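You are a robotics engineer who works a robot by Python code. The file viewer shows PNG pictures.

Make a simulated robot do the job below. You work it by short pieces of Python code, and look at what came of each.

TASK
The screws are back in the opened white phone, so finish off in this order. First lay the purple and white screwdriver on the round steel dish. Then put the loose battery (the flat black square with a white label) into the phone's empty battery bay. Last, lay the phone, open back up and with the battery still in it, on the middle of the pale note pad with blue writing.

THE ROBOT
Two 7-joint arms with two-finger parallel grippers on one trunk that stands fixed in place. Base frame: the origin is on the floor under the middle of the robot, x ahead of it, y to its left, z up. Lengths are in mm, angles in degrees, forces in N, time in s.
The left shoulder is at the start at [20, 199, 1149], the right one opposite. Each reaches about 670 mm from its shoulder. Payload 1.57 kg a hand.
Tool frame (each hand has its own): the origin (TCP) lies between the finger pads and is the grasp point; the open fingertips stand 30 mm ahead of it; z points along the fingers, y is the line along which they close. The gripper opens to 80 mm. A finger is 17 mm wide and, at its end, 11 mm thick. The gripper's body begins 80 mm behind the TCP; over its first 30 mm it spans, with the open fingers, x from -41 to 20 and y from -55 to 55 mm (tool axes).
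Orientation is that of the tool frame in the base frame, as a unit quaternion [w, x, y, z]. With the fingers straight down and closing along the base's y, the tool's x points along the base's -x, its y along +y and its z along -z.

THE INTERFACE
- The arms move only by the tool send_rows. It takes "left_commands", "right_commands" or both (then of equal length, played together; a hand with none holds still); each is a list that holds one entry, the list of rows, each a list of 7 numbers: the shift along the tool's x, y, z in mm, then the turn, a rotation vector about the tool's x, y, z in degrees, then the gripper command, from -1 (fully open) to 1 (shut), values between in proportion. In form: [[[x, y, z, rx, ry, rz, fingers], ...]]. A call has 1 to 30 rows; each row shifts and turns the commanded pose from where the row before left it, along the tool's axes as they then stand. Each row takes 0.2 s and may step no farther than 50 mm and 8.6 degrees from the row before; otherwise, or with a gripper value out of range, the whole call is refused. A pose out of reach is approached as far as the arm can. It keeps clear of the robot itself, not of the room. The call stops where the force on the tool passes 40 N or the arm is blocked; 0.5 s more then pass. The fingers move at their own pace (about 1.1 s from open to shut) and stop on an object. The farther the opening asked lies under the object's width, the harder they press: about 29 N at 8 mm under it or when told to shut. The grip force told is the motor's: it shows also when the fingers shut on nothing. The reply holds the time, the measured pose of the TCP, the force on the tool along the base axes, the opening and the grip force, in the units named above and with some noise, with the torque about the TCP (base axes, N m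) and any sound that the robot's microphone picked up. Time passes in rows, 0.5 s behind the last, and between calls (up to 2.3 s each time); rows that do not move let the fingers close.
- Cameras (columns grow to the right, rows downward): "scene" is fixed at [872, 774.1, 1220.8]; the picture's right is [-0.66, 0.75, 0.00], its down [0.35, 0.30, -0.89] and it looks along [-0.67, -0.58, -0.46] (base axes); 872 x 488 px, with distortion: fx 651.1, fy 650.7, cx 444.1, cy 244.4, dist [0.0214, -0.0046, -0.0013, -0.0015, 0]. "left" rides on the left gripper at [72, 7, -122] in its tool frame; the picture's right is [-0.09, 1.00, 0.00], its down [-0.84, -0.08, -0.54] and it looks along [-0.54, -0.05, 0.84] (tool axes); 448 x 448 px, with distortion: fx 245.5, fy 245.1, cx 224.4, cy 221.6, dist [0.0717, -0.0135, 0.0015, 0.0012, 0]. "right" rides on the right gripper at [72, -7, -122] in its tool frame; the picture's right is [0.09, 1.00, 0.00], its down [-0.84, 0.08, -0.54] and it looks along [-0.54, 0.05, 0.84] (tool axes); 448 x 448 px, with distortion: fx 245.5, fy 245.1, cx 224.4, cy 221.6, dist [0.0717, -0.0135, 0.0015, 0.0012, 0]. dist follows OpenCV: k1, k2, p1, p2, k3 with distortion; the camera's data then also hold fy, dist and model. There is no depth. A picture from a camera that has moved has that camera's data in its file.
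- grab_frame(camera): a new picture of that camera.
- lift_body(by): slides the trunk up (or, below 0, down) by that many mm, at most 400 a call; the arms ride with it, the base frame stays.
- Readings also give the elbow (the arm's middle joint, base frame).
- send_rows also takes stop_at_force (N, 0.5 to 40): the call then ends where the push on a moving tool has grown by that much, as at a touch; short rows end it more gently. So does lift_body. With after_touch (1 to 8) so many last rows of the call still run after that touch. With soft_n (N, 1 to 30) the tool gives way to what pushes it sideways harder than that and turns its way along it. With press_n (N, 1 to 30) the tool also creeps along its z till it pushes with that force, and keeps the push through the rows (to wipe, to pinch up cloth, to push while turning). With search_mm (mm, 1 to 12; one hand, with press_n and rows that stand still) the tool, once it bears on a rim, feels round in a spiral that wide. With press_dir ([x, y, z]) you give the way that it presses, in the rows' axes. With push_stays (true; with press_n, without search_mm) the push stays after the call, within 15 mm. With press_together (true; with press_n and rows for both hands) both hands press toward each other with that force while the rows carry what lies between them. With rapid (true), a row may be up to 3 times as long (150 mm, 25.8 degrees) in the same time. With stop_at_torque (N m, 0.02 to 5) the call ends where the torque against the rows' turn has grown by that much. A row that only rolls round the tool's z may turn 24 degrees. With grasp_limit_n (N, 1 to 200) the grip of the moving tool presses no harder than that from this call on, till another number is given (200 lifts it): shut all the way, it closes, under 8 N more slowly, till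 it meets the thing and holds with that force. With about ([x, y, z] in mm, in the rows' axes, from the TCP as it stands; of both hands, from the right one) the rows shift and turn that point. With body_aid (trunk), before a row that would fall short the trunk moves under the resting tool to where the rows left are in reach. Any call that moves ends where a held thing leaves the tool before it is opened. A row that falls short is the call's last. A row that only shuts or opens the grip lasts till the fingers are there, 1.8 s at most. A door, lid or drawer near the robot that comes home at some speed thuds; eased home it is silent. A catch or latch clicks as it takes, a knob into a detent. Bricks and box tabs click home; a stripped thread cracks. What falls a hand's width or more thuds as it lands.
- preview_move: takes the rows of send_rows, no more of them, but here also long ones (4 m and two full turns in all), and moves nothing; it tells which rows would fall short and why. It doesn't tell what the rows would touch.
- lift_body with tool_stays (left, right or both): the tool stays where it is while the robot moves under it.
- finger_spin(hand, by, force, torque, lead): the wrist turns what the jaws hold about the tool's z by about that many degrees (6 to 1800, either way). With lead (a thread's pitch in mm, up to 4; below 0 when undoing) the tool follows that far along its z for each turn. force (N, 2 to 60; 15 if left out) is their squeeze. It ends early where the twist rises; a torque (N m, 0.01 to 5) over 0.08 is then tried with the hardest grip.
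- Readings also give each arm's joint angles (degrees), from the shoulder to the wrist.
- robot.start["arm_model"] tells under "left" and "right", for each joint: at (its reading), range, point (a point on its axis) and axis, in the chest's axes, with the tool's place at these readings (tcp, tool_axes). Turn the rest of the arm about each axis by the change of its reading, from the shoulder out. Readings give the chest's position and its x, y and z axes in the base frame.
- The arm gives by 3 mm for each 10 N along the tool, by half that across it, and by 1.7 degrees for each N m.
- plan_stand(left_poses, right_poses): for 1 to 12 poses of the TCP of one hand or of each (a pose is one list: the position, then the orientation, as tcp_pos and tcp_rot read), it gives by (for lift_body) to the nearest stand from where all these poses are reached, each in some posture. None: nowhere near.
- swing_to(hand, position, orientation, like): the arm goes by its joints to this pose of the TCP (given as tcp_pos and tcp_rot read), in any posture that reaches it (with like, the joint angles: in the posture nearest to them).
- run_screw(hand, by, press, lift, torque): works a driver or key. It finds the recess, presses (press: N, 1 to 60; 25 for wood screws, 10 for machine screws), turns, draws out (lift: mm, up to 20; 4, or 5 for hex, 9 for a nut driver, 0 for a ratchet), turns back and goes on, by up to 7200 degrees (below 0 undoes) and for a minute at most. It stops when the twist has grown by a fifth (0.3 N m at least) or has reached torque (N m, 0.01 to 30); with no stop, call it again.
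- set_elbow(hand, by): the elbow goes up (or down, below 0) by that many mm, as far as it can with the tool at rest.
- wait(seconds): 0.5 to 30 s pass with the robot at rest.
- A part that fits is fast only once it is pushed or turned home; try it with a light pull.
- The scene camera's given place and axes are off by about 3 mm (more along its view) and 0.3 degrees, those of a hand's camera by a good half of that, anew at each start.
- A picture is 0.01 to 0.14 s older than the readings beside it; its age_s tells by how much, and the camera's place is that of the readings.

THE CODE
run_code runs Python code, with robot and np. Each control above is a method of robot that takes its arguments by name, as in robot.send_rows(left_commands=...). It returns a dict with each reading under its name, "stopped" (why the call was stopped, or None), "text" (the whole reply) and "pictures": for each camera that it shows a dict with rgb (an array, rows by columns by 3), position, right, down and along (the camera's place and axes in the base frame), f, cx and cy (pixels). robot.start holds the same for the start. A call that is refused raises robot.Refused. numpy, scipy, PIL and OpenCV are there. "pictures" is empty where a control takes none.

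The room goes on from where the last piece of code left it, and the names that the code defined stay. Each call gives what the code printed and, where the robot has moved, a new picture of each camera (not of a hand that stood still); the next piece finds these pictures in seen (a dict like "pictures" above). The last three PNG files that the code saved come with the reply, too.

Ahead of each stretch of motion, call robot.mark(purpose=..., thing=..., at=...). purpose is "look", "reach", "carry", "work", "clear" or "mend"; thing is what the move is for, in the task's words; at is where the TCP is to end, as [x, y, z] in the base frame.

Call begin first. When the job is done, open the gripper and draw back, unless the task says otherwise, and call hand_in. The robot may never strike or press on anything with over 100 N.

Request:
begin()

```text
The code runs in /workdir/runs/start0.
t: 0.0
left_tcp_pos: [281.7, 326.1, 971.1]
left_tcp_rot: [0.0, 0.0, 1.0, 0.0]
left_ft_force: [-0.2, 0.1, 0.4]
left_ft_torque: [-0.02, 0.02, -0.01]
left_width: 79.9
left_grip_force: 0.0
left_joint angles: [43.2, 71.2, -26.3, 114.8, 84.7, -112.2, 34.6]
left_elbow: [97.3, 420.4, 1100.0]
right_tcp_pos: [292.4, 34.9, 1001.3]
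right_tcp_rot: [0.0, 0.0, 1.0, 0.0]
right_ft_force: [0.9, -1.0, 0.6]
right_ft_torque: [0.02, 0.02, 0.01]
right_width: 80.0
right_grip_force: 0.0
right_joint angles: [84.7, -0.8, -69.1, 89.0, -96.1, 110.8, -92.3]
right_elbow: [258.8, -168.6, 1135.8]
trunk travel left (down, up): [-524.0, 716.0]
chest position: [-0.1, 0.7, 1148.8]
chest axes: [[1.0, 0.0, 0.0], [0.0, 1.0, 0.0], [0.0, 0.0, 1.0]]
at 0 s; pictures: scene, right, left
```

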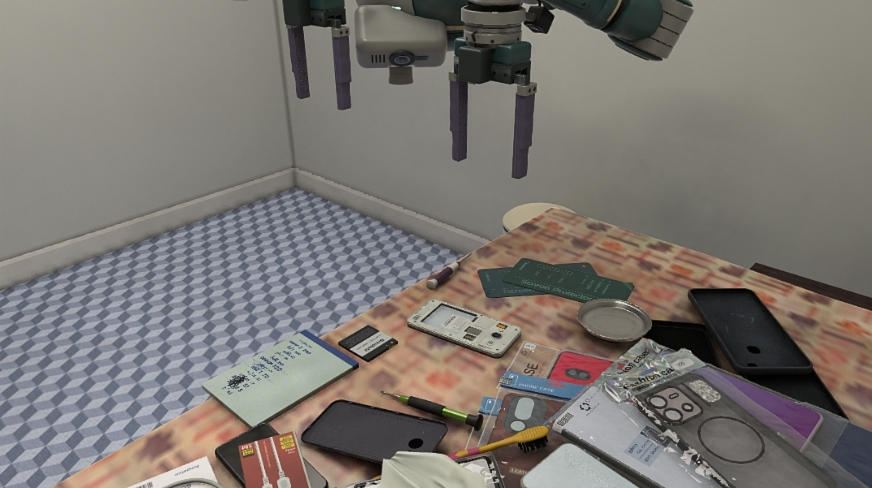

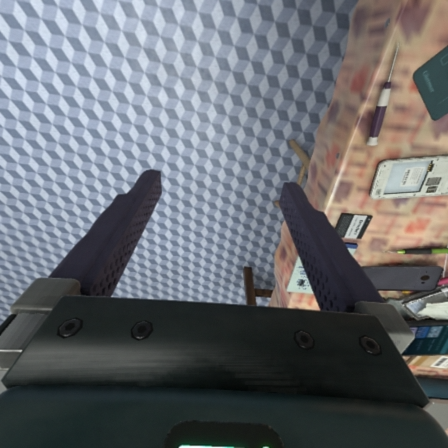

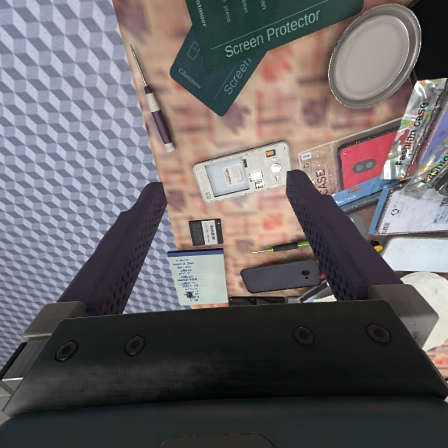

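```python
import numpy as np, cv2
from PIL import Image
S=robot.start
print(S.keys())
for k,p in S['pictures'].items():
    print(k,{a:(b if a!='rgb' else b.shape) for a,b in p.items()})
print(S['arm_model'])
def crop(p,box,s,name):
    im=Image.fromarray(np.asarray(p['rgb']).astype(np.uint8)).crop(box)
    im=im.resize((im.width*s,im.height*s),Image.BICUBIC); im.save(name)
crop(S['pictures']['scene'],(190,230,680,440),3,'a.png')
crop(S['pictures']['left'],(110,0,448,330),4,'b.png')
crop(S['pictures']['right'],(280,20,448,330),4,'c.png')
```

```text
dict_keys(['stopped', 'text', 't', 'left_tcp_pos', 'left_tcp_rot', 'left_ft_force', 'left_ft_torque', 'left_width', 'left_grip_force', 'left_joint angles', 'left_elbow', 'right_tcp_pos', 'right_tcp_rot', 'right_ft_force', 'right_ft_torque', 'right_width', 'right_grip_force', 'right_joint angles', 'right_elbow', 'trunk travel left (down, up)', 'chest position', 'chest axes', 'pictures', 'arm_model'])
scene {'position': array([ 872. ,  774.1, 1220.8]), 'right': array([-0.6574,  0.7536,  0.    ]), 'down': array([ 0.3463,  0.3021, -0.8882]), 'along': array([-0.6693, -0.5838, -0.4595]), 'f': 651.1, 'cx': 444.1, 'cy': 244.4, 'fy': 650.7, 'dist': array([ 0.0214, -0.0046, -0.0013, -0.0015,  0.    ]), 'model': 'radial', 'age_s': 0.049, 'rgb': (488, 872, 3)}
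right {'position': array([ 220.9,   27.2, 1123.1]), 'right': array([-9.190e-02,  9.958e-01, -9.000e-04]), 'down': array([0.8361, 0.0777, 0.5431]), 'along': array([ 0.5409,  0.0491, -0.8396]), 'f': 245.5, 'cx': 224.4, 'cy': 221.6, 'fy': 245.1, 'dist': array([ 0.0717, -0.0135,  0.0015,  0.0012,  0.    ]), 'model': 'radial', 'age_s': 0.052, 'rgb': (448, 448, 3)}
left {'position': array([ 208.9,  332.8, 1093.2]), 'right': array([ 9.260e-02,  9.957e-01, -2.000e-04]), 'down': array([ 0.8363, -0.0778,  0.5427]), 'along': array([ 0.5405, -0.0505, -0.8398]), 'f': 245.5, 'cx': 224.4, 'cy': 221.6, 'fy': 245.1, 'dist': array([ 0.0717, -0.0135,  0.0015,  0.0012,  0.    ]), 'model': 'radial', 'age_s': 0.03, 'rgb': (448, 448, 3)}
{'left': {'at': [43.16, 71.18, -26.28, 114.76, 84.74, -112.2, 34.63], 'range': [[-66.0, 170.0], [-23.0, 147.0], [-147.0, 147.0], [2.0, 144.0], [-164.0, 164.0], [-115.0, 115.0], [-172.0, 172.0]], 'point': [[20.0, 137.8, 0.0], [20.0, 198.9, 0.0], [35.8, 266.9, -16.9], [97.4, 421.6, -48.2], [166.8, 405.4, -23.8], [281.2, 326.4, 33.0], [281.2, 326.4, -22.0]], 'axis': [[0.0, -1.0, 0.0], [0.7295, 0.0, 0.684], [-0.2206, -0.9466, 0.2353], [0.2575, -0.2892, -0.922], [-0.7619, 0.5261, -0.3778], [-0.5682, -0.8229, -0.0001], [-0.0001, 0.0, 1.0]], 'slides': [False, False, False, False, False, False, False], 'tcp': [281.2, 326.4, -177.0], 'tool_axes': [[-1.0, -0.0001, -0.0001], [-0.0001, 1.0, 0.0], [0.0001, 0.0, -1.0]]}, 'right': {'at': [84.7, -0.77, -69.09, 88.98, -96.05, 110.78, -92.33], 'range': [[-66.0, 170.0], [-23.0, 147.0], [-147.0, 147.0], [2.0, 144.0], [-164.0, 164.0], [-115.0, 115.0], [-172.0, 172.0]], 'point': [[20.0, -137.8, 0.0], [20.0, -198.9, 0.0], [91.4, -198.0, -6.6], [258.7, -171.2, -12.8], [287.5, -105.3, 9.7], [293.2, 34.9, 63.0], [293.2, 34.9, 8.0]], 'axis':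 [[0.0, -1.0, 0.0], [-0.0924, 0.0, -0.9957], [0.9956, 0.0135, -0.0924], [0.0911, -0.3568, 0.9297], [0.0381, 0.9342, 0.3548], [-0.9992, 0.0407, 0.0001], [-0.0001, 0.0, -1.0]], 'slides': [False, False, False, False, False, False, False], 'tcp': [293.2, 34.9, -147.0], 'tool_axes': [[-1.0, 0.0002, 0.0001], [0.0002, 1.0, 0.0], [-0.0001, 0.0, -1.0]]}}
at 0 s; pictures: a.png, b.png, c.png
```

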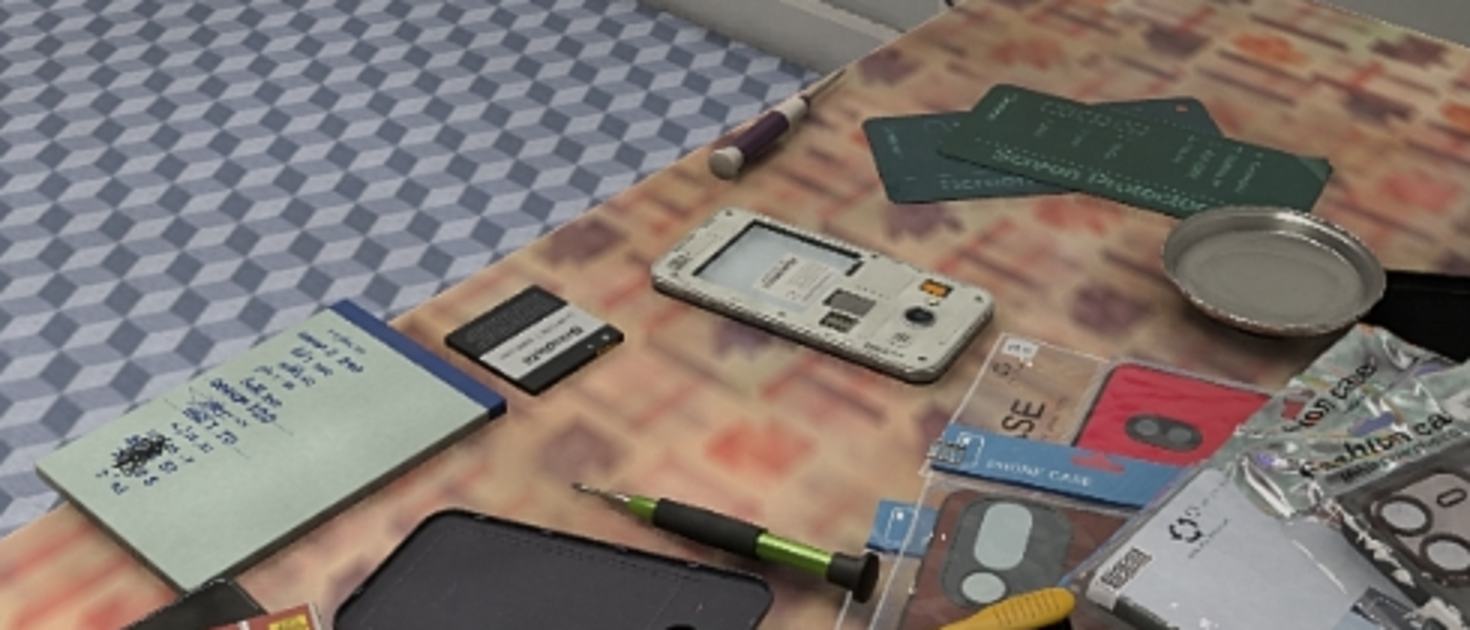

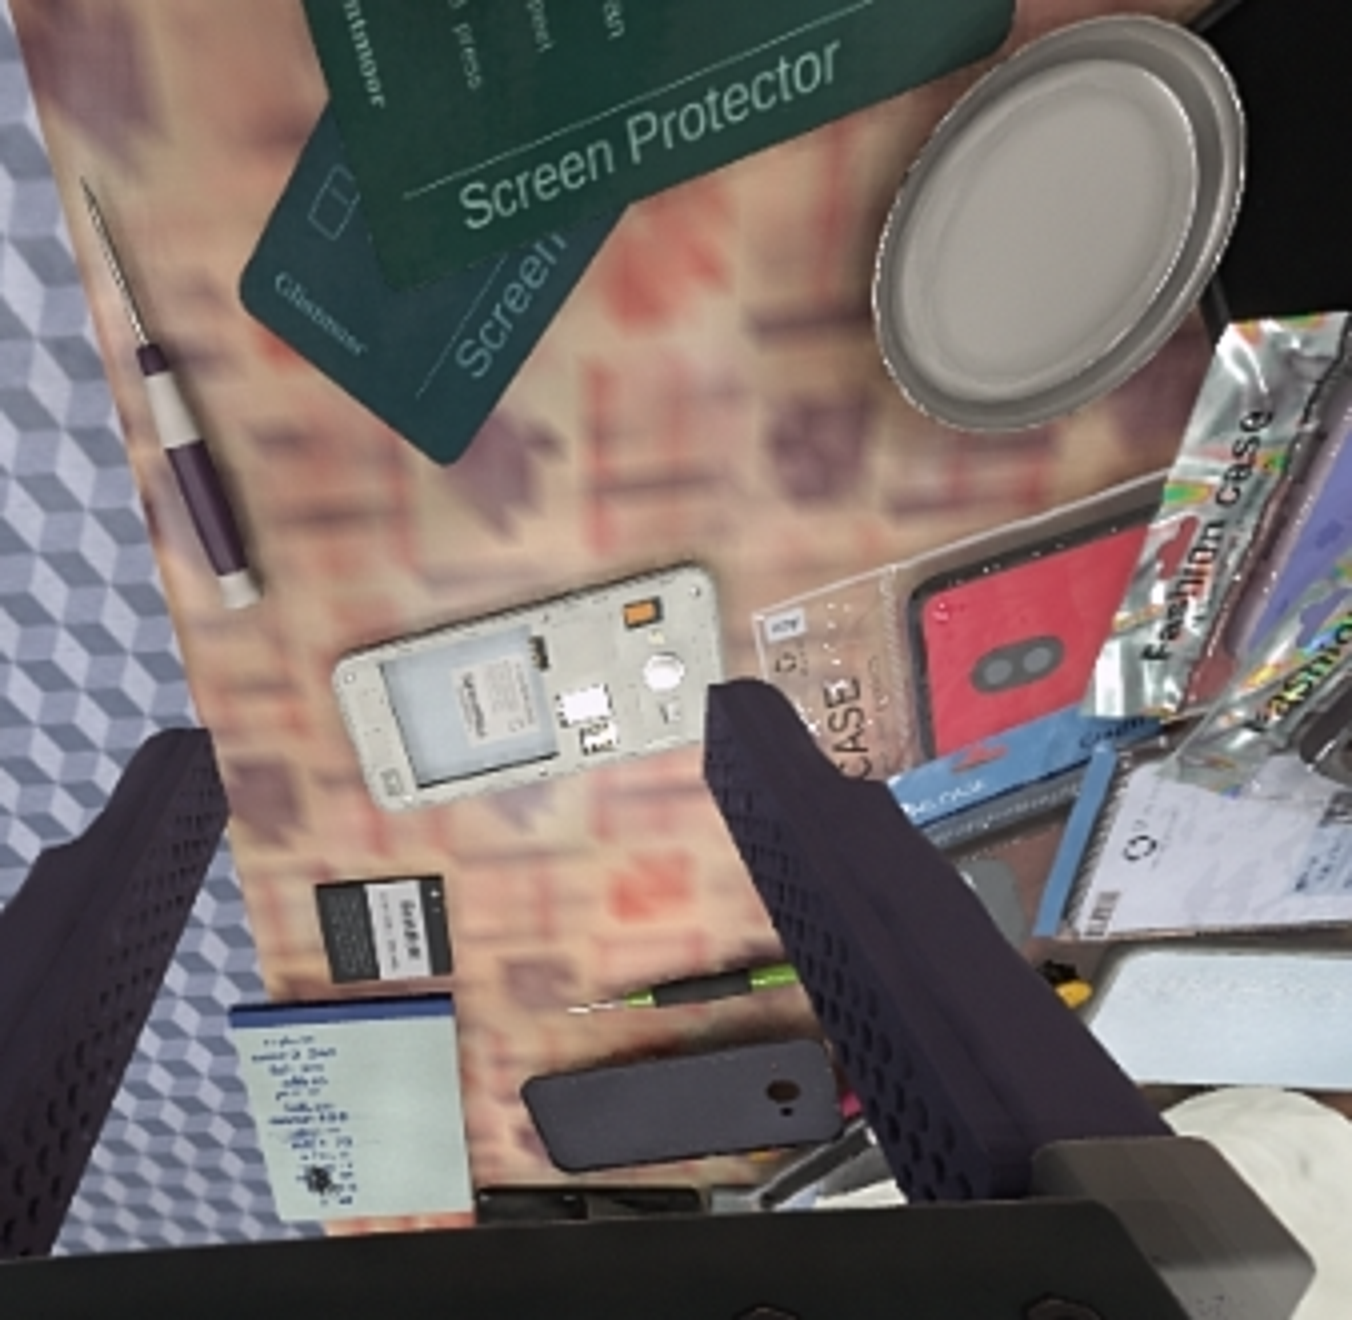

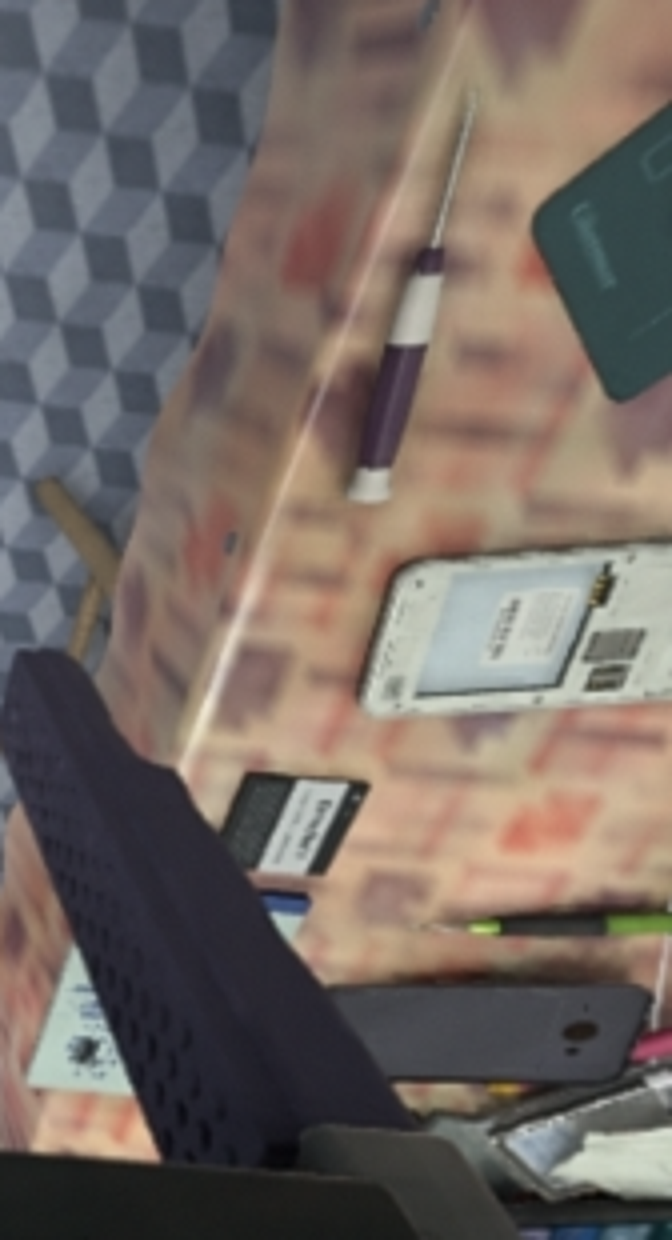

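```python
from scipy.spatial.transform import Rotation as Rot
from scipy.optimize import least_squares
def K(p): return np.array([[p['f'],0,p['cx']],[0,p.get('fy',p['f']),p['cy']],[0,0,1.]])
def Rc(p):
    M=np.array([p['right'],p['down'],p['along']],float).T
    u,_,vt=np.linalg.svd(M); return u@vt
def ray(p,uv):
    n=cv2.undistortPoints(np.array([[uv]],float),K(p),np.array(p['dist'],float))[0,0]
    d=Rc(p)@np.array([n[0],n[1],1.]); return np.array(p['position'],float),d/np.linalg.norm(d)
def proj(p,X):
    X=np.atleast_2d(np.array(X,float)); c=(X-p['position'])@Rc(p)
    return cv2.projectPoints(c,np.zeros(3),np.zeros(3),K(p),np.array(p['dist'],float))[0][:,0]
def onz(p,uv,z):
    o,d=ray(p,uv); return o+d*(z-o[2])/d[2]
def tri(obs):
    A=np.zeros((3,3));b=np.zeros(3)
    for p,uv in obs:
        o,d=ray(p,uv); M=np.eye(3)-np.outer(d,d); A+=M;b+=M@o
    X=np.linalg.solve(A,b)
    return X,[np.round(proj(p,X)[0]-uv,1) for p,uv in obs]
P0=S['pictures']; sc,L0,R0=P0['scene'],P0['left'],P0['right']
a=lambda x,y:(190+(x+.5)/3-.5,230+(y+.5)/3-.5)
b=lambda x,y:(110+(x+.5)/4-.5,(y+.5)/4-.5)
c=lambda x,y:(280+(x+.5)/4-.5,20+(y+.5)/4-.5)
np.set_printoptions(precision=1,suppress=True)
pts={'sd tip':[(sc,a(848,72)),(L0,b(83,177)),(R0,c(474,92))],
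'sd end':[(sc,a(724,164)),(L0,b(241,600)),(R0,c(369,495))],
'bat c1':[(sc,a(533,284)),(L0,b(315,885)),(R0,c(245,772))],
'bat c2':[(sc,a(624,333)),(L0,b(442,875)),(R0,c(370,782))],
'bat c3':[(sc,a(533,389)),(L0,b(453,974)),(R0,c(326,875))],
'bat c4':[(sc,a(444,339)),(L0,b(332,982))],
'bay1':[(sc,a(754,221)),(L0,b(380,661)),(R0,c(446,563))],
'bay4':[(sc,a(692,273)),(L0,b(417,789)),(R0,c(414,696))],
'orange':[(sc,a(935,289)),(L0,b(641,611))],
'cam':[(sc,a(919,317)),(L0,b(663,672))],
'pad1':[(sc,a(343,298)),(L0,b(229,1006))],
'pad2':[(sc,a(506,402)),(L0,b(452,995)),(R0,c(309,897))],
'pad3':[(sc,a(36,466)),(L0,b(281,1220)),(R0,c(27,1087))],
'green corner':[(sc,a(891,202)),(L0,b(447,464)),(R0,c(620,402))],
'green corner2':[(sc,a(863,120)),(L0,b(240,295)),(R0,c(532,222))],
'gr sd tip':[(sc,a(573,485)),(L0,b(567,1011)),(R0,c(420,928))],
}
for k,v in pts.items(): print(k,*tri(v))
```

```text
sd tip [187.5 231.  752.2] [array([-1.5,  0.6]), array([0.3, 1. ]), array([ 2.9, -2.8])]
sd end [301.8 249.3 756.8] [array([-1.8,  0.6]), array([-0.1, -0.1]), array([ 2.1, -1.1])]
bat c1 [421.7 250.9 751.9] [array([-1.1,  1.2]), array([-1.4,  0.2]), array([ 2. , -0.4])]
bat c2 [421.5 304.2 752.2] [array([-1.3,  1. ]), array([-1. ,  0.1]), array([ 2. , -0.5])]
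bat c3 [471.5 304.2 753.3] [array([-1.4,  0.8]), array([-0.8, -0.2]), array([ 1.6, -0.2])]
bat c4 [470.8 252.9 753.6] [array([-0.4, -0.2]), array([ 0.2, -0.2])]
bay1 [326.7 291.1 754. ] [array([-1.1,  1.4]), array([-1.7, -1. ]), array([2.5, 0.4])]
bay4 [377.9 300.2 757.7] [array([-1.9,  0.7]), array([-0.5, -0.3]), array([ 2.1, -0.5])]
orange [317.9 385.1 758. ] [array([-0.2, -0. ]), array([ 0.1, -0.1])]
cam [339.8 393.  759.3] [array([-0.3, -0. ]), array([ 0.2, -0.2])]
pad1 [480.5 203.8 754.8] [array([1. , 0.7]), array([-0.7,  0.6])]
pad2 [484.  302.2 753. ] [array([-1.7,  1. ]), array([-1. ,  0.1]), array([ 2. , -0.5])]
pad3 [622.1 200.5 754.8] [array([-2.4, -0.2]), array([-0.5, -0. ]), array([ 1.2, -0.7])]
green corner [267.5 322.4 749.8] [array([-0.7,  0.8]), array([-0.7,  0.5]), array([ 2. , -0.9])]
green corner2 [217.7 266.2 749.9] [array([-0.8,  0.9]), array([-0.6,  1.3]), array([ 2.7, -2.2])]
gr sd tip [498.  355.4 752.7] [array([-0.6, -0.5]), array([ 0.6, -0. ]), array([-0.3, -0.3])]
at 0 s; pictures: none, as the robot has not moved
```

```python
def ortho(p,x0,x1,y0,y1,z,s,name=None,grid=20):
    # rows = x (down), cols = y (right)
    xs=np.arange(x0,x1,1/s); ys=np.arange(y0,y1,1/s)
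    X,Y=np.meshgrid(xs,ys,indexing='ij')
    uv=proj(p,np.c_[X.ravel(),Y.ravel(),np.full(X.size,z)]).reshape(X.shape+(2,)).astype(np.float32)
    im=cv2.remap(np.asarray(p['rgb']).astype(np.uint8),uv[...,0],uv[...,1],cv2.INTER_CUBIC)
    im=np.ascontiguousarray(im)
    if grid:
        for x in range(int(np.ceil(x0/grid)*grid),int(x1),grid):
            r=int(round((x-x0)*s)); cv2.line(im,(0,r),(12,r),(255,255,0),1); cv2.putText(im,str(x),(14,r+4),0,0.4,(255,255,0),1)
            for y in range(int(np.ceil(y0/grid)*grid),int(y1),grid):
                cc=int(round((y-y0)*s)); cv2.circle(im,(cc,r),1,(0,255,255),-1)
        for y in range(int(np.ceil(y0/grid)*grid),int(y1),grid):
            cc=int(round((y-y0)*s)); cv2.line(im,(cc,0),(cc,12),(255,255,0),1); cv2.putText(im,str(y),(cc-12,24),0,0.4,(255,255,0),1)
    if name: Image.fromarray(im).save(name)
    return im
ortho(L0,140,680,170,600,756,2.4,'a.png')
ortho(sc,140,680,170,600,756,2.4,'b.png');
```

```text
at 0 s; pictures: a.png, b.png
```

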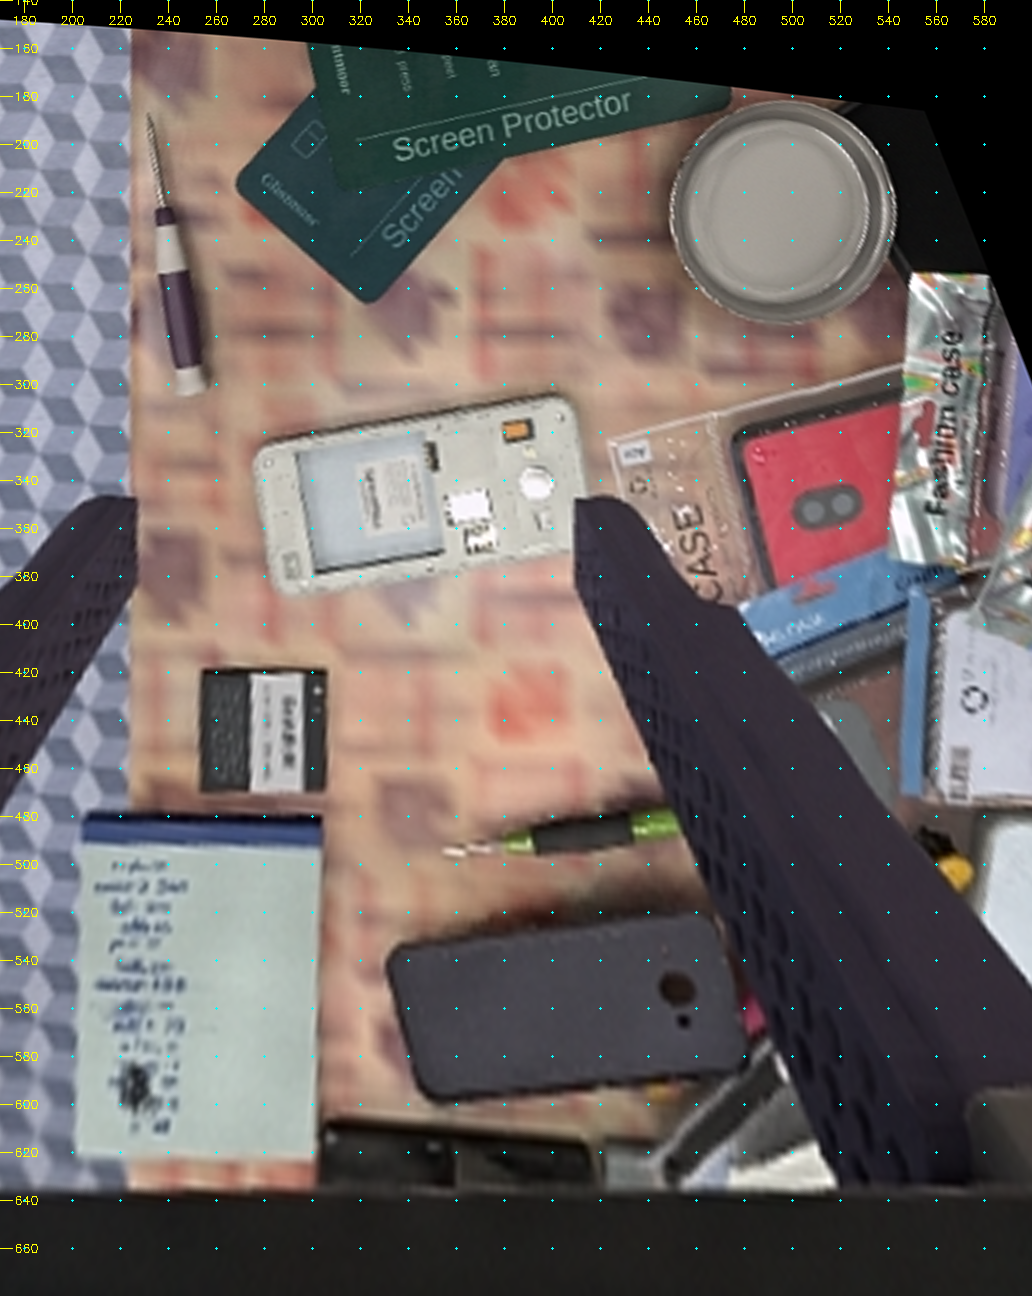

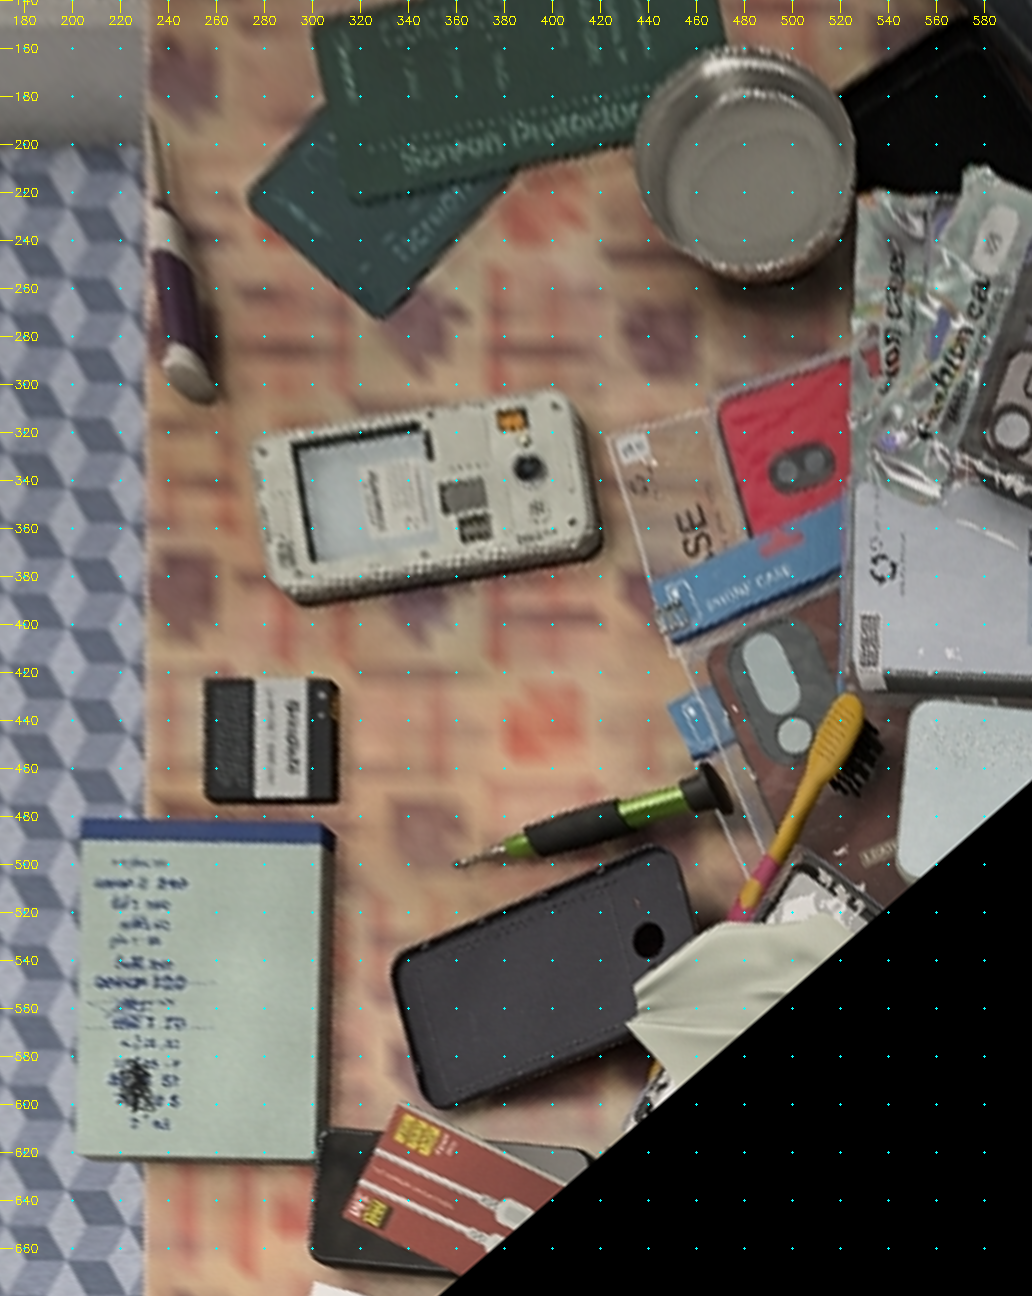

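```python
crop(sc,(565,285,665,355),12,'a.png')
crop(L0,(318,0,433,118),9,'b.png')
def Rdown(yaw,tilt=0):
    # yaw about base z; tilt: fingers lean toward the hand's forward (base +x at yaw 0)
    return Rot.from_euler('z',yaw,degrees=True)*Rot.from_euler('y',-tilt,degrees=True)*Rot.from_quat([0,1,0,0])
def q(R):
    x,y,z,w=R.as_quat(); return [float(w),float(x),float(y),float(z)]
def Rq(qq): return Rot.from_quat([qq[1],qq[2],qq[3],qq[0]])
poses={'sd':[262,243,781]+q(Rdown(8.7)),'dish':[222,490,785]+q(Rdown(8.7)),'bat':[445,279,782]+q(Rdown(0)),'bay':[349,323,790]+q(Rdown(9)),
'pad0':[551,252,790]+q(Rdown(0)),'pad20':[544,252,790]+q(Rdown(0,20)),'pad25':[540,252,790]+q(Rdown(0,25)),'pad30':[536,252,790]+q(Rdown(0,30)),
'ph+':[347,332,781]+q(Rdown(99,30)),'ph-':[343,362,781]+q(Rdown(-81,30))}
for k,v in poses.items(): print(k,robot.plan_stand(left_poses=[v])['text'])
```

```text
sd by: 0.0
dish by: -100.0
bat by: -100.0
bay by: -100.0
pad0 by: None
pad20 by: None
pad25 by: -200.0
pad30 by: -200.0
ph+ by: -100.0
ph- by: -200.0
at 0 s; pictures: scene, a.png, b.png
```

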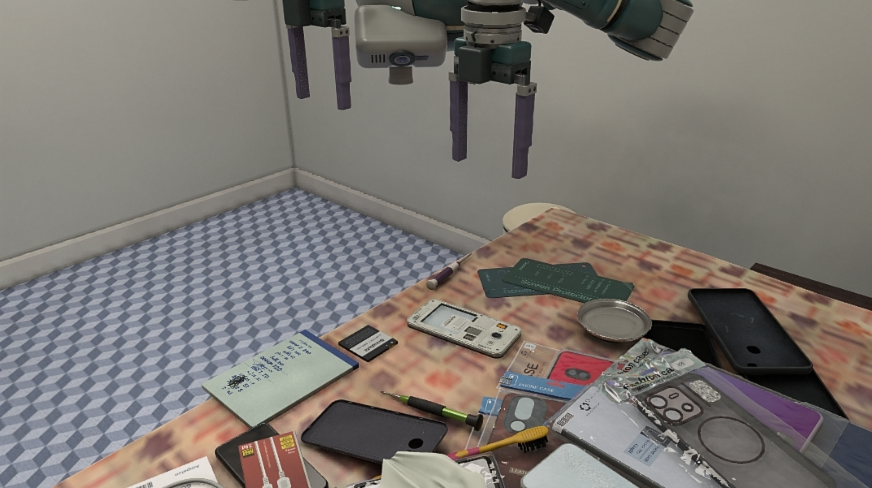

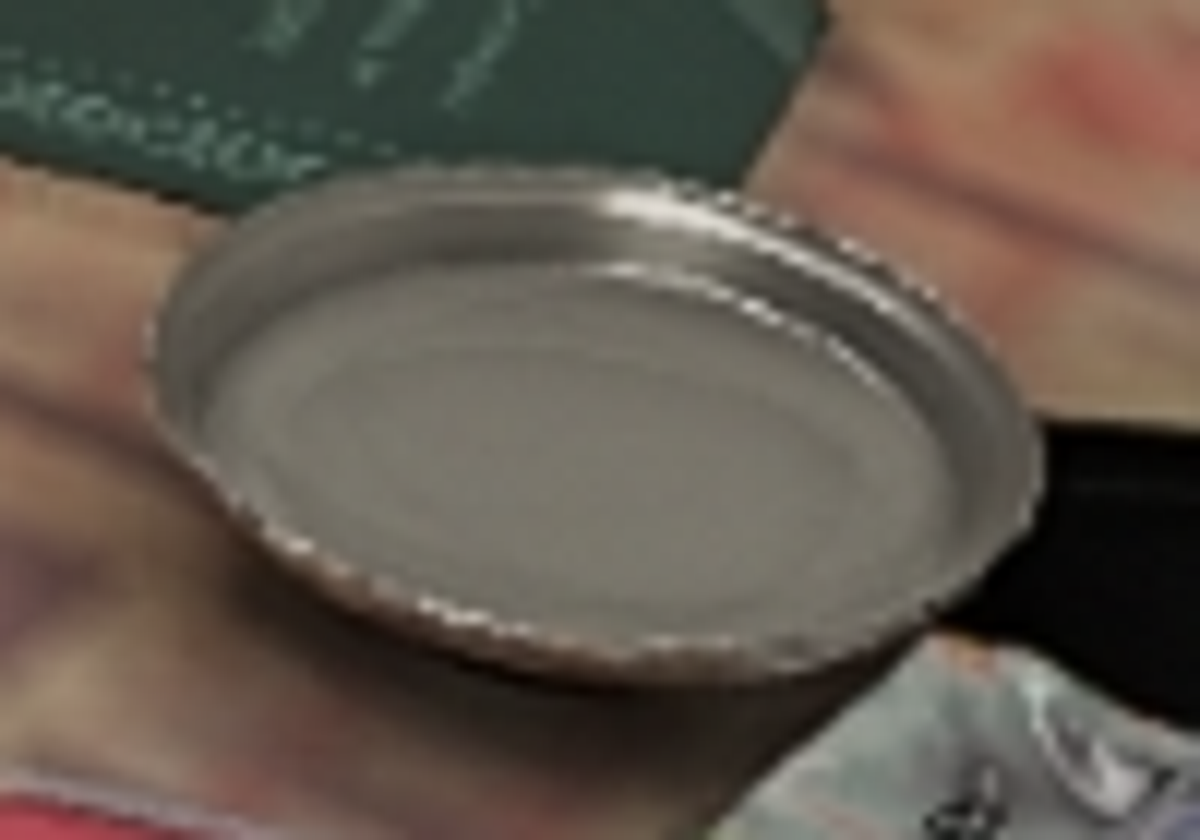

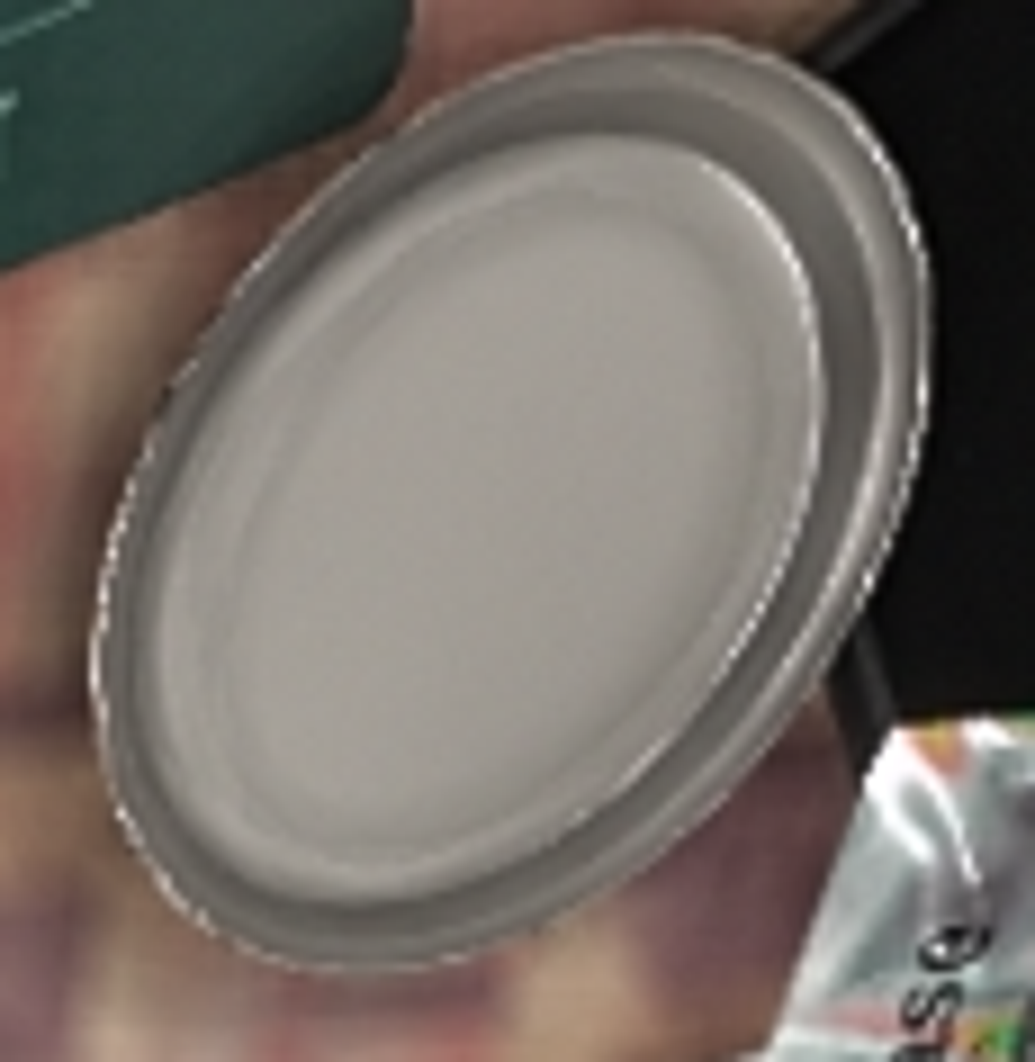

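```python
def cr(x0,y0,s): return lambda x,y:(x0+(x+.5)/s-.5,y0+(y+.5)/s-.5)
a=cr(565,285,12); b=cr(318,0,9)
rimS=[a(*u) for u in [(148,345),(200,240),(300,190),(450,163),(600,172),(750,203),(900,272),(1010,375),(1045,460),(1010,550),(880,635),(700,655),(500,632),(300,552),(195,465)]]
rimL=[b(*u) for u in [(670,33),(800,70),(890,170),(930,310),(915,470),(860,610),(740,770),(580,905),(400,972),(250,950),(140,850),(93,670),(125,490),(220,310),(360,160),(520,62)]]
flS=[a(*u) for u in [(205,420),(280,330),(400,280),(540,263),(700,288),(850,360),(935,440),(955,510)]]
flL=[b(*u) for u in [(620,135),(730,175),(800,270),(822,400),(790,550),(700,700),(560,830),(380,900),(240,870),(165,740),(165,590),(240,380),(370,235),(500,155)]]
def fitc(obs,x0):
    def f(v): return np.array([np.hypot(*(onz(p,u,v[2])[:2]-v[:2]))-v[3] for p,us in obs for u in us])
    r=least_squares(f,x0); return r.x,np.abs(r.fun).max()
print('rim',fitc([(sc,rimS),(L0,rimL)],[227,490,765,44]))
print('floor',fitc([(sc,flS),(L0,flL)],[227,490,755,35]))
AM=S['arm_model']['left']
def fk(j,chest):
    T=np.eye(4); 
    for i in range(7):
        ax=np.array(AM['axis'][i]); ax/=np.linalg.norm(ax); pt=np.array(AM['point'][i])
        Rm=Rot.from_rotvec(ax*np.radians(j[i]-AM['at'][i])).as_matrix()
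        M=np.eye(4);M[:3,:3]=Rm;M[:3,3]=pt-Rm@pt
        if i==3: el=T[:3,:3]@pt+T[:3,3]
        T=T@M
    return T[:3,:3]@AM['tcp']+T[:3,3]+chest, Rot.from_matrix(T[:3,:3]@np.array(AM['tool_axes']).T), el+chest
lo=np.array(AM['range'])[:,0];hi=np.array(AM['range'])[:,1]
def ik(p,R,j0,cz):
    ch=np.array([0,0.7,cz])
    def f(j):
        pp,RR,el=fk(j,ch)
        return np.r_[pp-p,(RR*R.inv()).as_rotvec()*300,(j-j0)*0.02]
    r=least_squares(f,np.clip(j0,lo+2.01,hi-2.01),bounds=(lo+2,hi-2)); return r.x,np.linalg.norm(r.fun[:6]),fk(r.x,ch)[2]
for cz in (1149,1100,1050,1000,950):
    print(cz); j=np.array(S['left_joint angles'])
    for k in ['sd','dish','bat','bay','ph+','pad30']:
        v=poses[k]; j,e,el=ik(np.array(v[:3]),Rq(v[3:]),j,cz); print('  ',k,j,round(e,1),el)
```

```text
rim (array([227.3, 489.3, 770.6,  44.8]), np.float64(1.1844556994606563))
floor (array([227.5, 490.3, 763.5,  36.9]), np.float64(1.6728924897350836))
1149
   sd [ 19.8  54.1 -42.8 114.8  52.2 -89.2  53.3] 0.0 [  90.4  383.1 1010.1]
   dish [  8.7  85.9 -42.5  80.2  91.7 -56.1   0.2] 0.0 [  44.3  437.  1117.7]
   bat [ 64.2  21.4 -64.4  26.3  65.6 -75.3   2.7] 0.1 [ 233.2  264.9 1058.6]
   bay [ 48.2  55.8 -63.3  82.   69.1 -78.   32. ] 0.0 [ 142.5  384.2 1055.2]
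   ph+ [  43.1   37.2  -58.4   77.5   32.8 -101.7  130.8] 0.0 [ 169.4  326.5 1009.4]
   pad30 [ 57.5  23.5 -61.   39.7  51.8 -47.1  16.2] 0.1 [ 219.5  274.2 1037. ]
1100
   sd [ 24.4  57.3 -39.4 122.1  59.4 -96.9  56.7] 0.0 [ 97.5 392.  977.9]
   dish [-17.7  62.5  24.   87.4  63.8 -92.6  -4.5] 0.0 [ 12.1 416.8 996.7]
   bat [ 55.3  18.2 -19.   44.5  26.  -96.8  -0.3] 0.0 [223.  266.3 989.3]
   bay [  27.7   33.1   -6.7   88.9   35.5 -113.    14.4] 0.0 [137.  327.9 933.4]
   ph+ [  26.8    3.4    2.9   86.6  -30.9 -113.    82.4] 0.0 [151.  215.  898.7]
   pad30 [ 46.6   9.3  -3.2  54.   10.4 -70.6  -3. ] 0.0 [209.7 236.8 956.7]
1050
   sd [  31.1   59.   -35.9  126.9   68.1 -104.8   60.2] 0.0 [108.4 396.8 944.2]
   dish [ -12.8   61.    32.4   91.8   61.1 -106.6   -5.3] 0.0 [ 18.7 415.8 944.2]
   bat [  57.7   18.5  -15.2   52.2   23.8 -107.4    0.1] 0.0 [227.1 269.  948.9]
   bay [  37.1   46.3  -20.5   93.    54.7 -113.    26.7] 0.0 [143.3 366.2 927.7]
   ph+ [  61.2   47.   -68.9   92.8   50.9 -113.   137. ] 0.0 [183.  358.  971.1]
   pad30 [ 69.8  35.5 -70.7  61.9  58.9 -61.3  27.4] 0.0 [219.2 318.3 985.8]
1000
   sd [  40.1   59.1  -33.2  129.    78.  -112.7   64. ] 0.0 [123.7 397.6 910.9]
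   dish [ -12.4   66.9   36.9   93.4   67.  -113.    -2.6] 0.0 [ 23.5 425.9 918.2]
   bat [  64.6   23.1  -24.3   54.9   34.8 -113.     5.3] 0.0 [232.9 283.6 925.5]
   bay [  51.    54.7  -33.6   94.3   68.6 -113.    33.4] 0.0 [150.5 386.4 922.5]
   ph+ [  79.    50.4  -83.3   96.1   64.5 -113.   140.8] 0.0 [190.  367.3 970.2]
   pad30 [ 81.5  38.4 -81.2  65.5  68.  -63.9  30. ] 0.0 [222.  327.8 973.7]
950
   sd [  59.9   63.2  -43.5  128.    91.1 -113.    68.3] 0.0 [136.8 405.  904.3]
   dish [ 61.3 100.7 -56.6  92.3  95.3 -94.9   2.1] 0.0 [  6.7 438.7 973.7]
   bat [  87.    35.   -70.    53.5   76.9 -103.1   16.6] 0.0 [230.3 316.5 947.9]
   bay [  81.8   63.2  -67.1   93.    87.  -105.7   37.7] 0.0 [149.7 402.2 941.5]
   ph+ [  96.1   50.8  -95.5   96.8   75.5 -113.   141.2] 0.0 [190.8 368.4 965.7]
   pad30 [ 92.7  38.7 -89.3  65.8  76.6 -66.5  29.7] 0.0 [222.7 328.9 959.7]
at 0 s; pictures: none, as the robot has not moved
```

```python
from scipy.spatial.transform import Slerp
G=lambda w: float(np.clip(1-w/40,-1,1))
cmd={'p':np.array(S['left_tcp_pos'],float),'R':Rq(S['left_tcp_rot']),'g':-1.0}
def rows_from(seq,p,R):
    out=[]
    for pp,RR,g in seq:
        out.append([*map(float,R.inv().apply(pp-p)),*map(float,(R.inv()*RR).as_rotvec(degrees=True)),float(g)]); p,R=pp,RR
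    return out
def prev(wps):
    return robot.preview_move(left_commands=[rows_from([(np.array(p,float),R,0) for p,R in wps],cmd['p'],cmd['R'])])['text']
route=[([267,244,830],Rdown(8.7)),([267,244,781],Rdown(8.7)),([260,270,840],Rdown(8.7)),([224,489,840],Rdown(8.7,-3)),([224,489,797],Rdown(8.7,-3)),([224,489,840],Rdown(8.7,-3)),
([345,325,850],Rdown(3)),([445,279,825],Rdown(0)),([445,279,781],Rdown(0)),([445,279,810],Rdown(0)),([349,323,810],Rdown(9)),([349,323,788],Rdown(9)),([349,323,830],Rdown(9)),
([349,323,830],Rdown(99,30)),([347,332,781],Rdown(99,30)),([347,332,830],Rdown(99,30)),([536,252,830],Rdown(0,30)),([536,252,788],Rdown(0,30))]
print(prev(route))
print(robot.plan_stand(left_poses=[poses[k] for k in ['sd','dish','bat','bay','ph+','pad30']])['text'])
```

```text
every row is in reach
by: -100.0
at 0 s; pictures: scene
```

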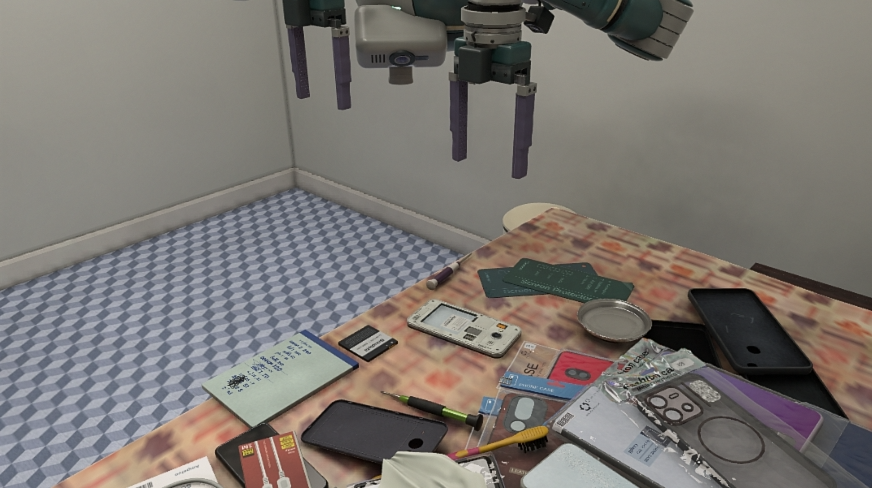

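```python
from scipy.interpolate import PchipInterpolator
def plan(wps,vmax=32.,wmax=6.5,nmin=2):
    """wps: list of (pos,R,width); smooth path from the commanded pose, eased at both ends"""
    Ps=[cmd['p']]+[np.array(w[0],float) for w in wps]; Rs=[cmd['R']]+[w[1] for w in wps]; gs=[cmd['g']]+[G(w[2]) for w in wps]
    d=[max(np.linalg.norm(Ps[i+1]-Ps[i])/vmax,np.degrees((Rs[i].inv()*Rs[i+1]).magnitude())/wmax,1e-3) for i in range(len(wps))]
    s=np.r_[0,np.cumsum(d)]
    n=max(nmin,int(np.ceil(s[-1]+1.5)))
    v=np.ones(n)
    if n>=4: v[0]=.45;v[1]=.9;v[-1]=.35;v[-2]=.75
    u=np.minimum(np.cumsum(v)/v.sum()*s[-1],s[-1])
    fp=PchipInterpolator(s,np.array(Ps)); fr=Slerp(s,Rot.concatenate(Rs))
    return [(fp(t),fr(t),float(np.interp(t,s,gs))) for t in u]
def show(r):
    R=Rq(r['left_tcp_rot']); e=(R*Rdown(0).inv()).as_euler('ZYX',degrees=True)
    print('t',r['t'],'stop',r['stopped'],'pos',r['left_tcp_pos'],'yaw/pitch/roll',np.round(e,2).tolist(),'cmd',np.round(cmd['p'],1).tolist(),'F',r['left_ft_force'],'T',r['left_ft_torque'],'w',r['left_width'],'gf',r['left_grip_force'])
    print('  joints',r['left_joint angles'],'elbow',r['left_elbow'],'chest',r['chest position'])
def send(seq,**kw):
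    global last
    r=robot.send_rows(left_commands=[rows_from(seq,cmd['p'],cmd['R'])],**kw); last=r
    cmd['g']=seq[-1][2]
    if r['stopped'] or 'press_n' in kw or 'soft_n' in kw:
        cmd['p']=np.array(r['left_tcp_pos'],float); cmd['R']=Rq(r['left_tcp_rot'])
    else: cmd['p'],cmd['R']=np.array(seq[-1][0]),seq[-1][1]
    show(r); return r
robot.mark(purpose='reach',thing='purple and white screwdriver',at=[267,244,781])
r=send(plan([([270,252,860],Rdown(8),40),([267,244,815],Rdown(8.7),34)]))
print(r['text'])
```

```text
t 2.5 stop None pos [266.4, 243.9, 816.4] yaw/pitch/roll [8.49, 0.11, 0.12] cmd [267.0, 244.0, 815.0] F [0.4, 0.6, 0.2] T [0.0, 0.02, 0.03] w 33.9 gf 0.1
  joints [30.3, 59.5, -49.4, 119.0, 60.1, -90.3, 57.5] elbow [104.1, 395.3, 1040.1] chest [0.9, 0.6, 1149.3]
t: 2.5
left_tcp_pos: [266.4, 243.9, 816.4]
left_tcp_rot: [-0.001, -0.074, 0.997, 0.001]
left_ft_force: [0.4, 0.6, 0.2]
left_ft_torque: [0.0, 0.02, 0.03]
left_width: 33.9
left_grip_force: 0.1
left_joint angles: [30.3, 59.5, -49.4, 119.0, 60.1, -90.3, 57.5]
left_elbow: [104.1, 395.3, 1040.1]
right_tcp_pos: [292.4, 34.9, 1001.3]
right_tcp_rot: [0.0, 0.0, 1.0, 0.0]
right_ft_force: [-0.4, 0.5, 0.1]
right_ft_torque: [0.0, 0.02, 0.0]
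right_width: 80.0
right_grip_force: 0.1
right_joint angles: [84.5, -0.7, -69.2, 89.1, -96.2, 110.7, -92.3]
right_elbow: [258.8, -168.6, 1135.8]
left joints allow a turn about the tool's z of: [230.0, -130.0]
trunk travel left (down, up): [-524.0, 716.0]
chest position: [0.9, 0.6, 1149.3]
chest axes: [[1.0, 0.0, 0.0], [0.0, 1.0, 0.0], [0.0, 0.0, 1.0]]
at 3 s; pictures: scene, left
```

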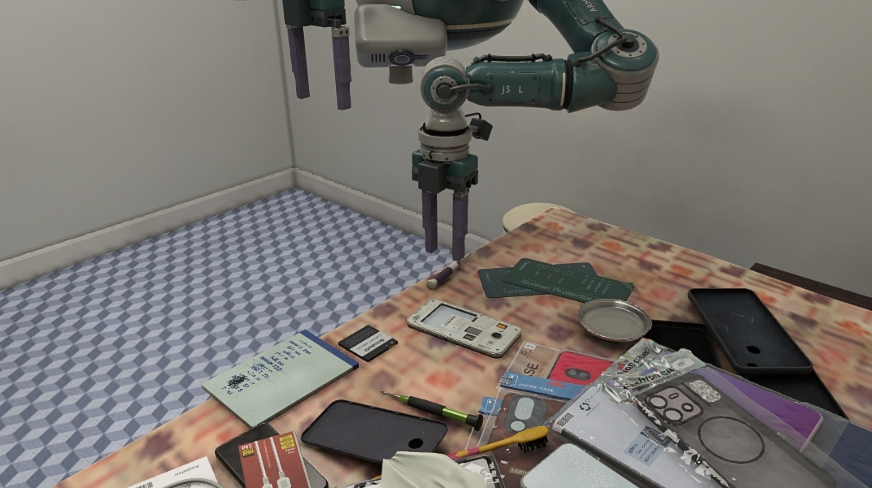

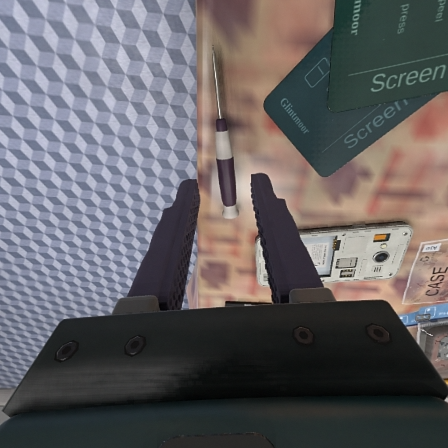

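```python
L1=seen['left']; sc1=seen['scene']; r1=last
def tool2base(r,v): return np.array(r['left_tcp_pos'])+Rq(r['left_tcp_rot']).apply(v)
def draw(p,box,s,name,polys=(),col=(255,0,0)):
    im=Image.fromarray(np.asarray(p['rgb']).astype(np.uint8)).crop(box); im=np.array(im.resize((im.width*s,im.height*s),Image.BICUBIC))
    for pl in polys:
        uv=(proj(p,pl)-box[:2]+.5)*s-.5
        cv2.polylines(im,[np.round(uv*16).astype(np.int32)],True,col,1,cv2.LINE_AA,4)
    Image.fromarray(im).save(name)
def tips(r,w=None):
    w=r['left_width'] if w is None else w
    return [[tool2base(r,[x,sg*y,30]) for x,y in [(8.5,w/2),(8.5,w/2+11),(-8.5,w/2+11),(-8.5,w/2)]] for sg in (1,-1)]
draw(L1,(160,30,340,240),6,'a.png',tips(r1))
draw(sc1,(400,200,500,300),10,'b.png',tips(r1))
ortho(L1,170,330,200,340,756,6,'c.png',10);
```

```text
at 3 s; pictures: a.png, b.png, c.png
```

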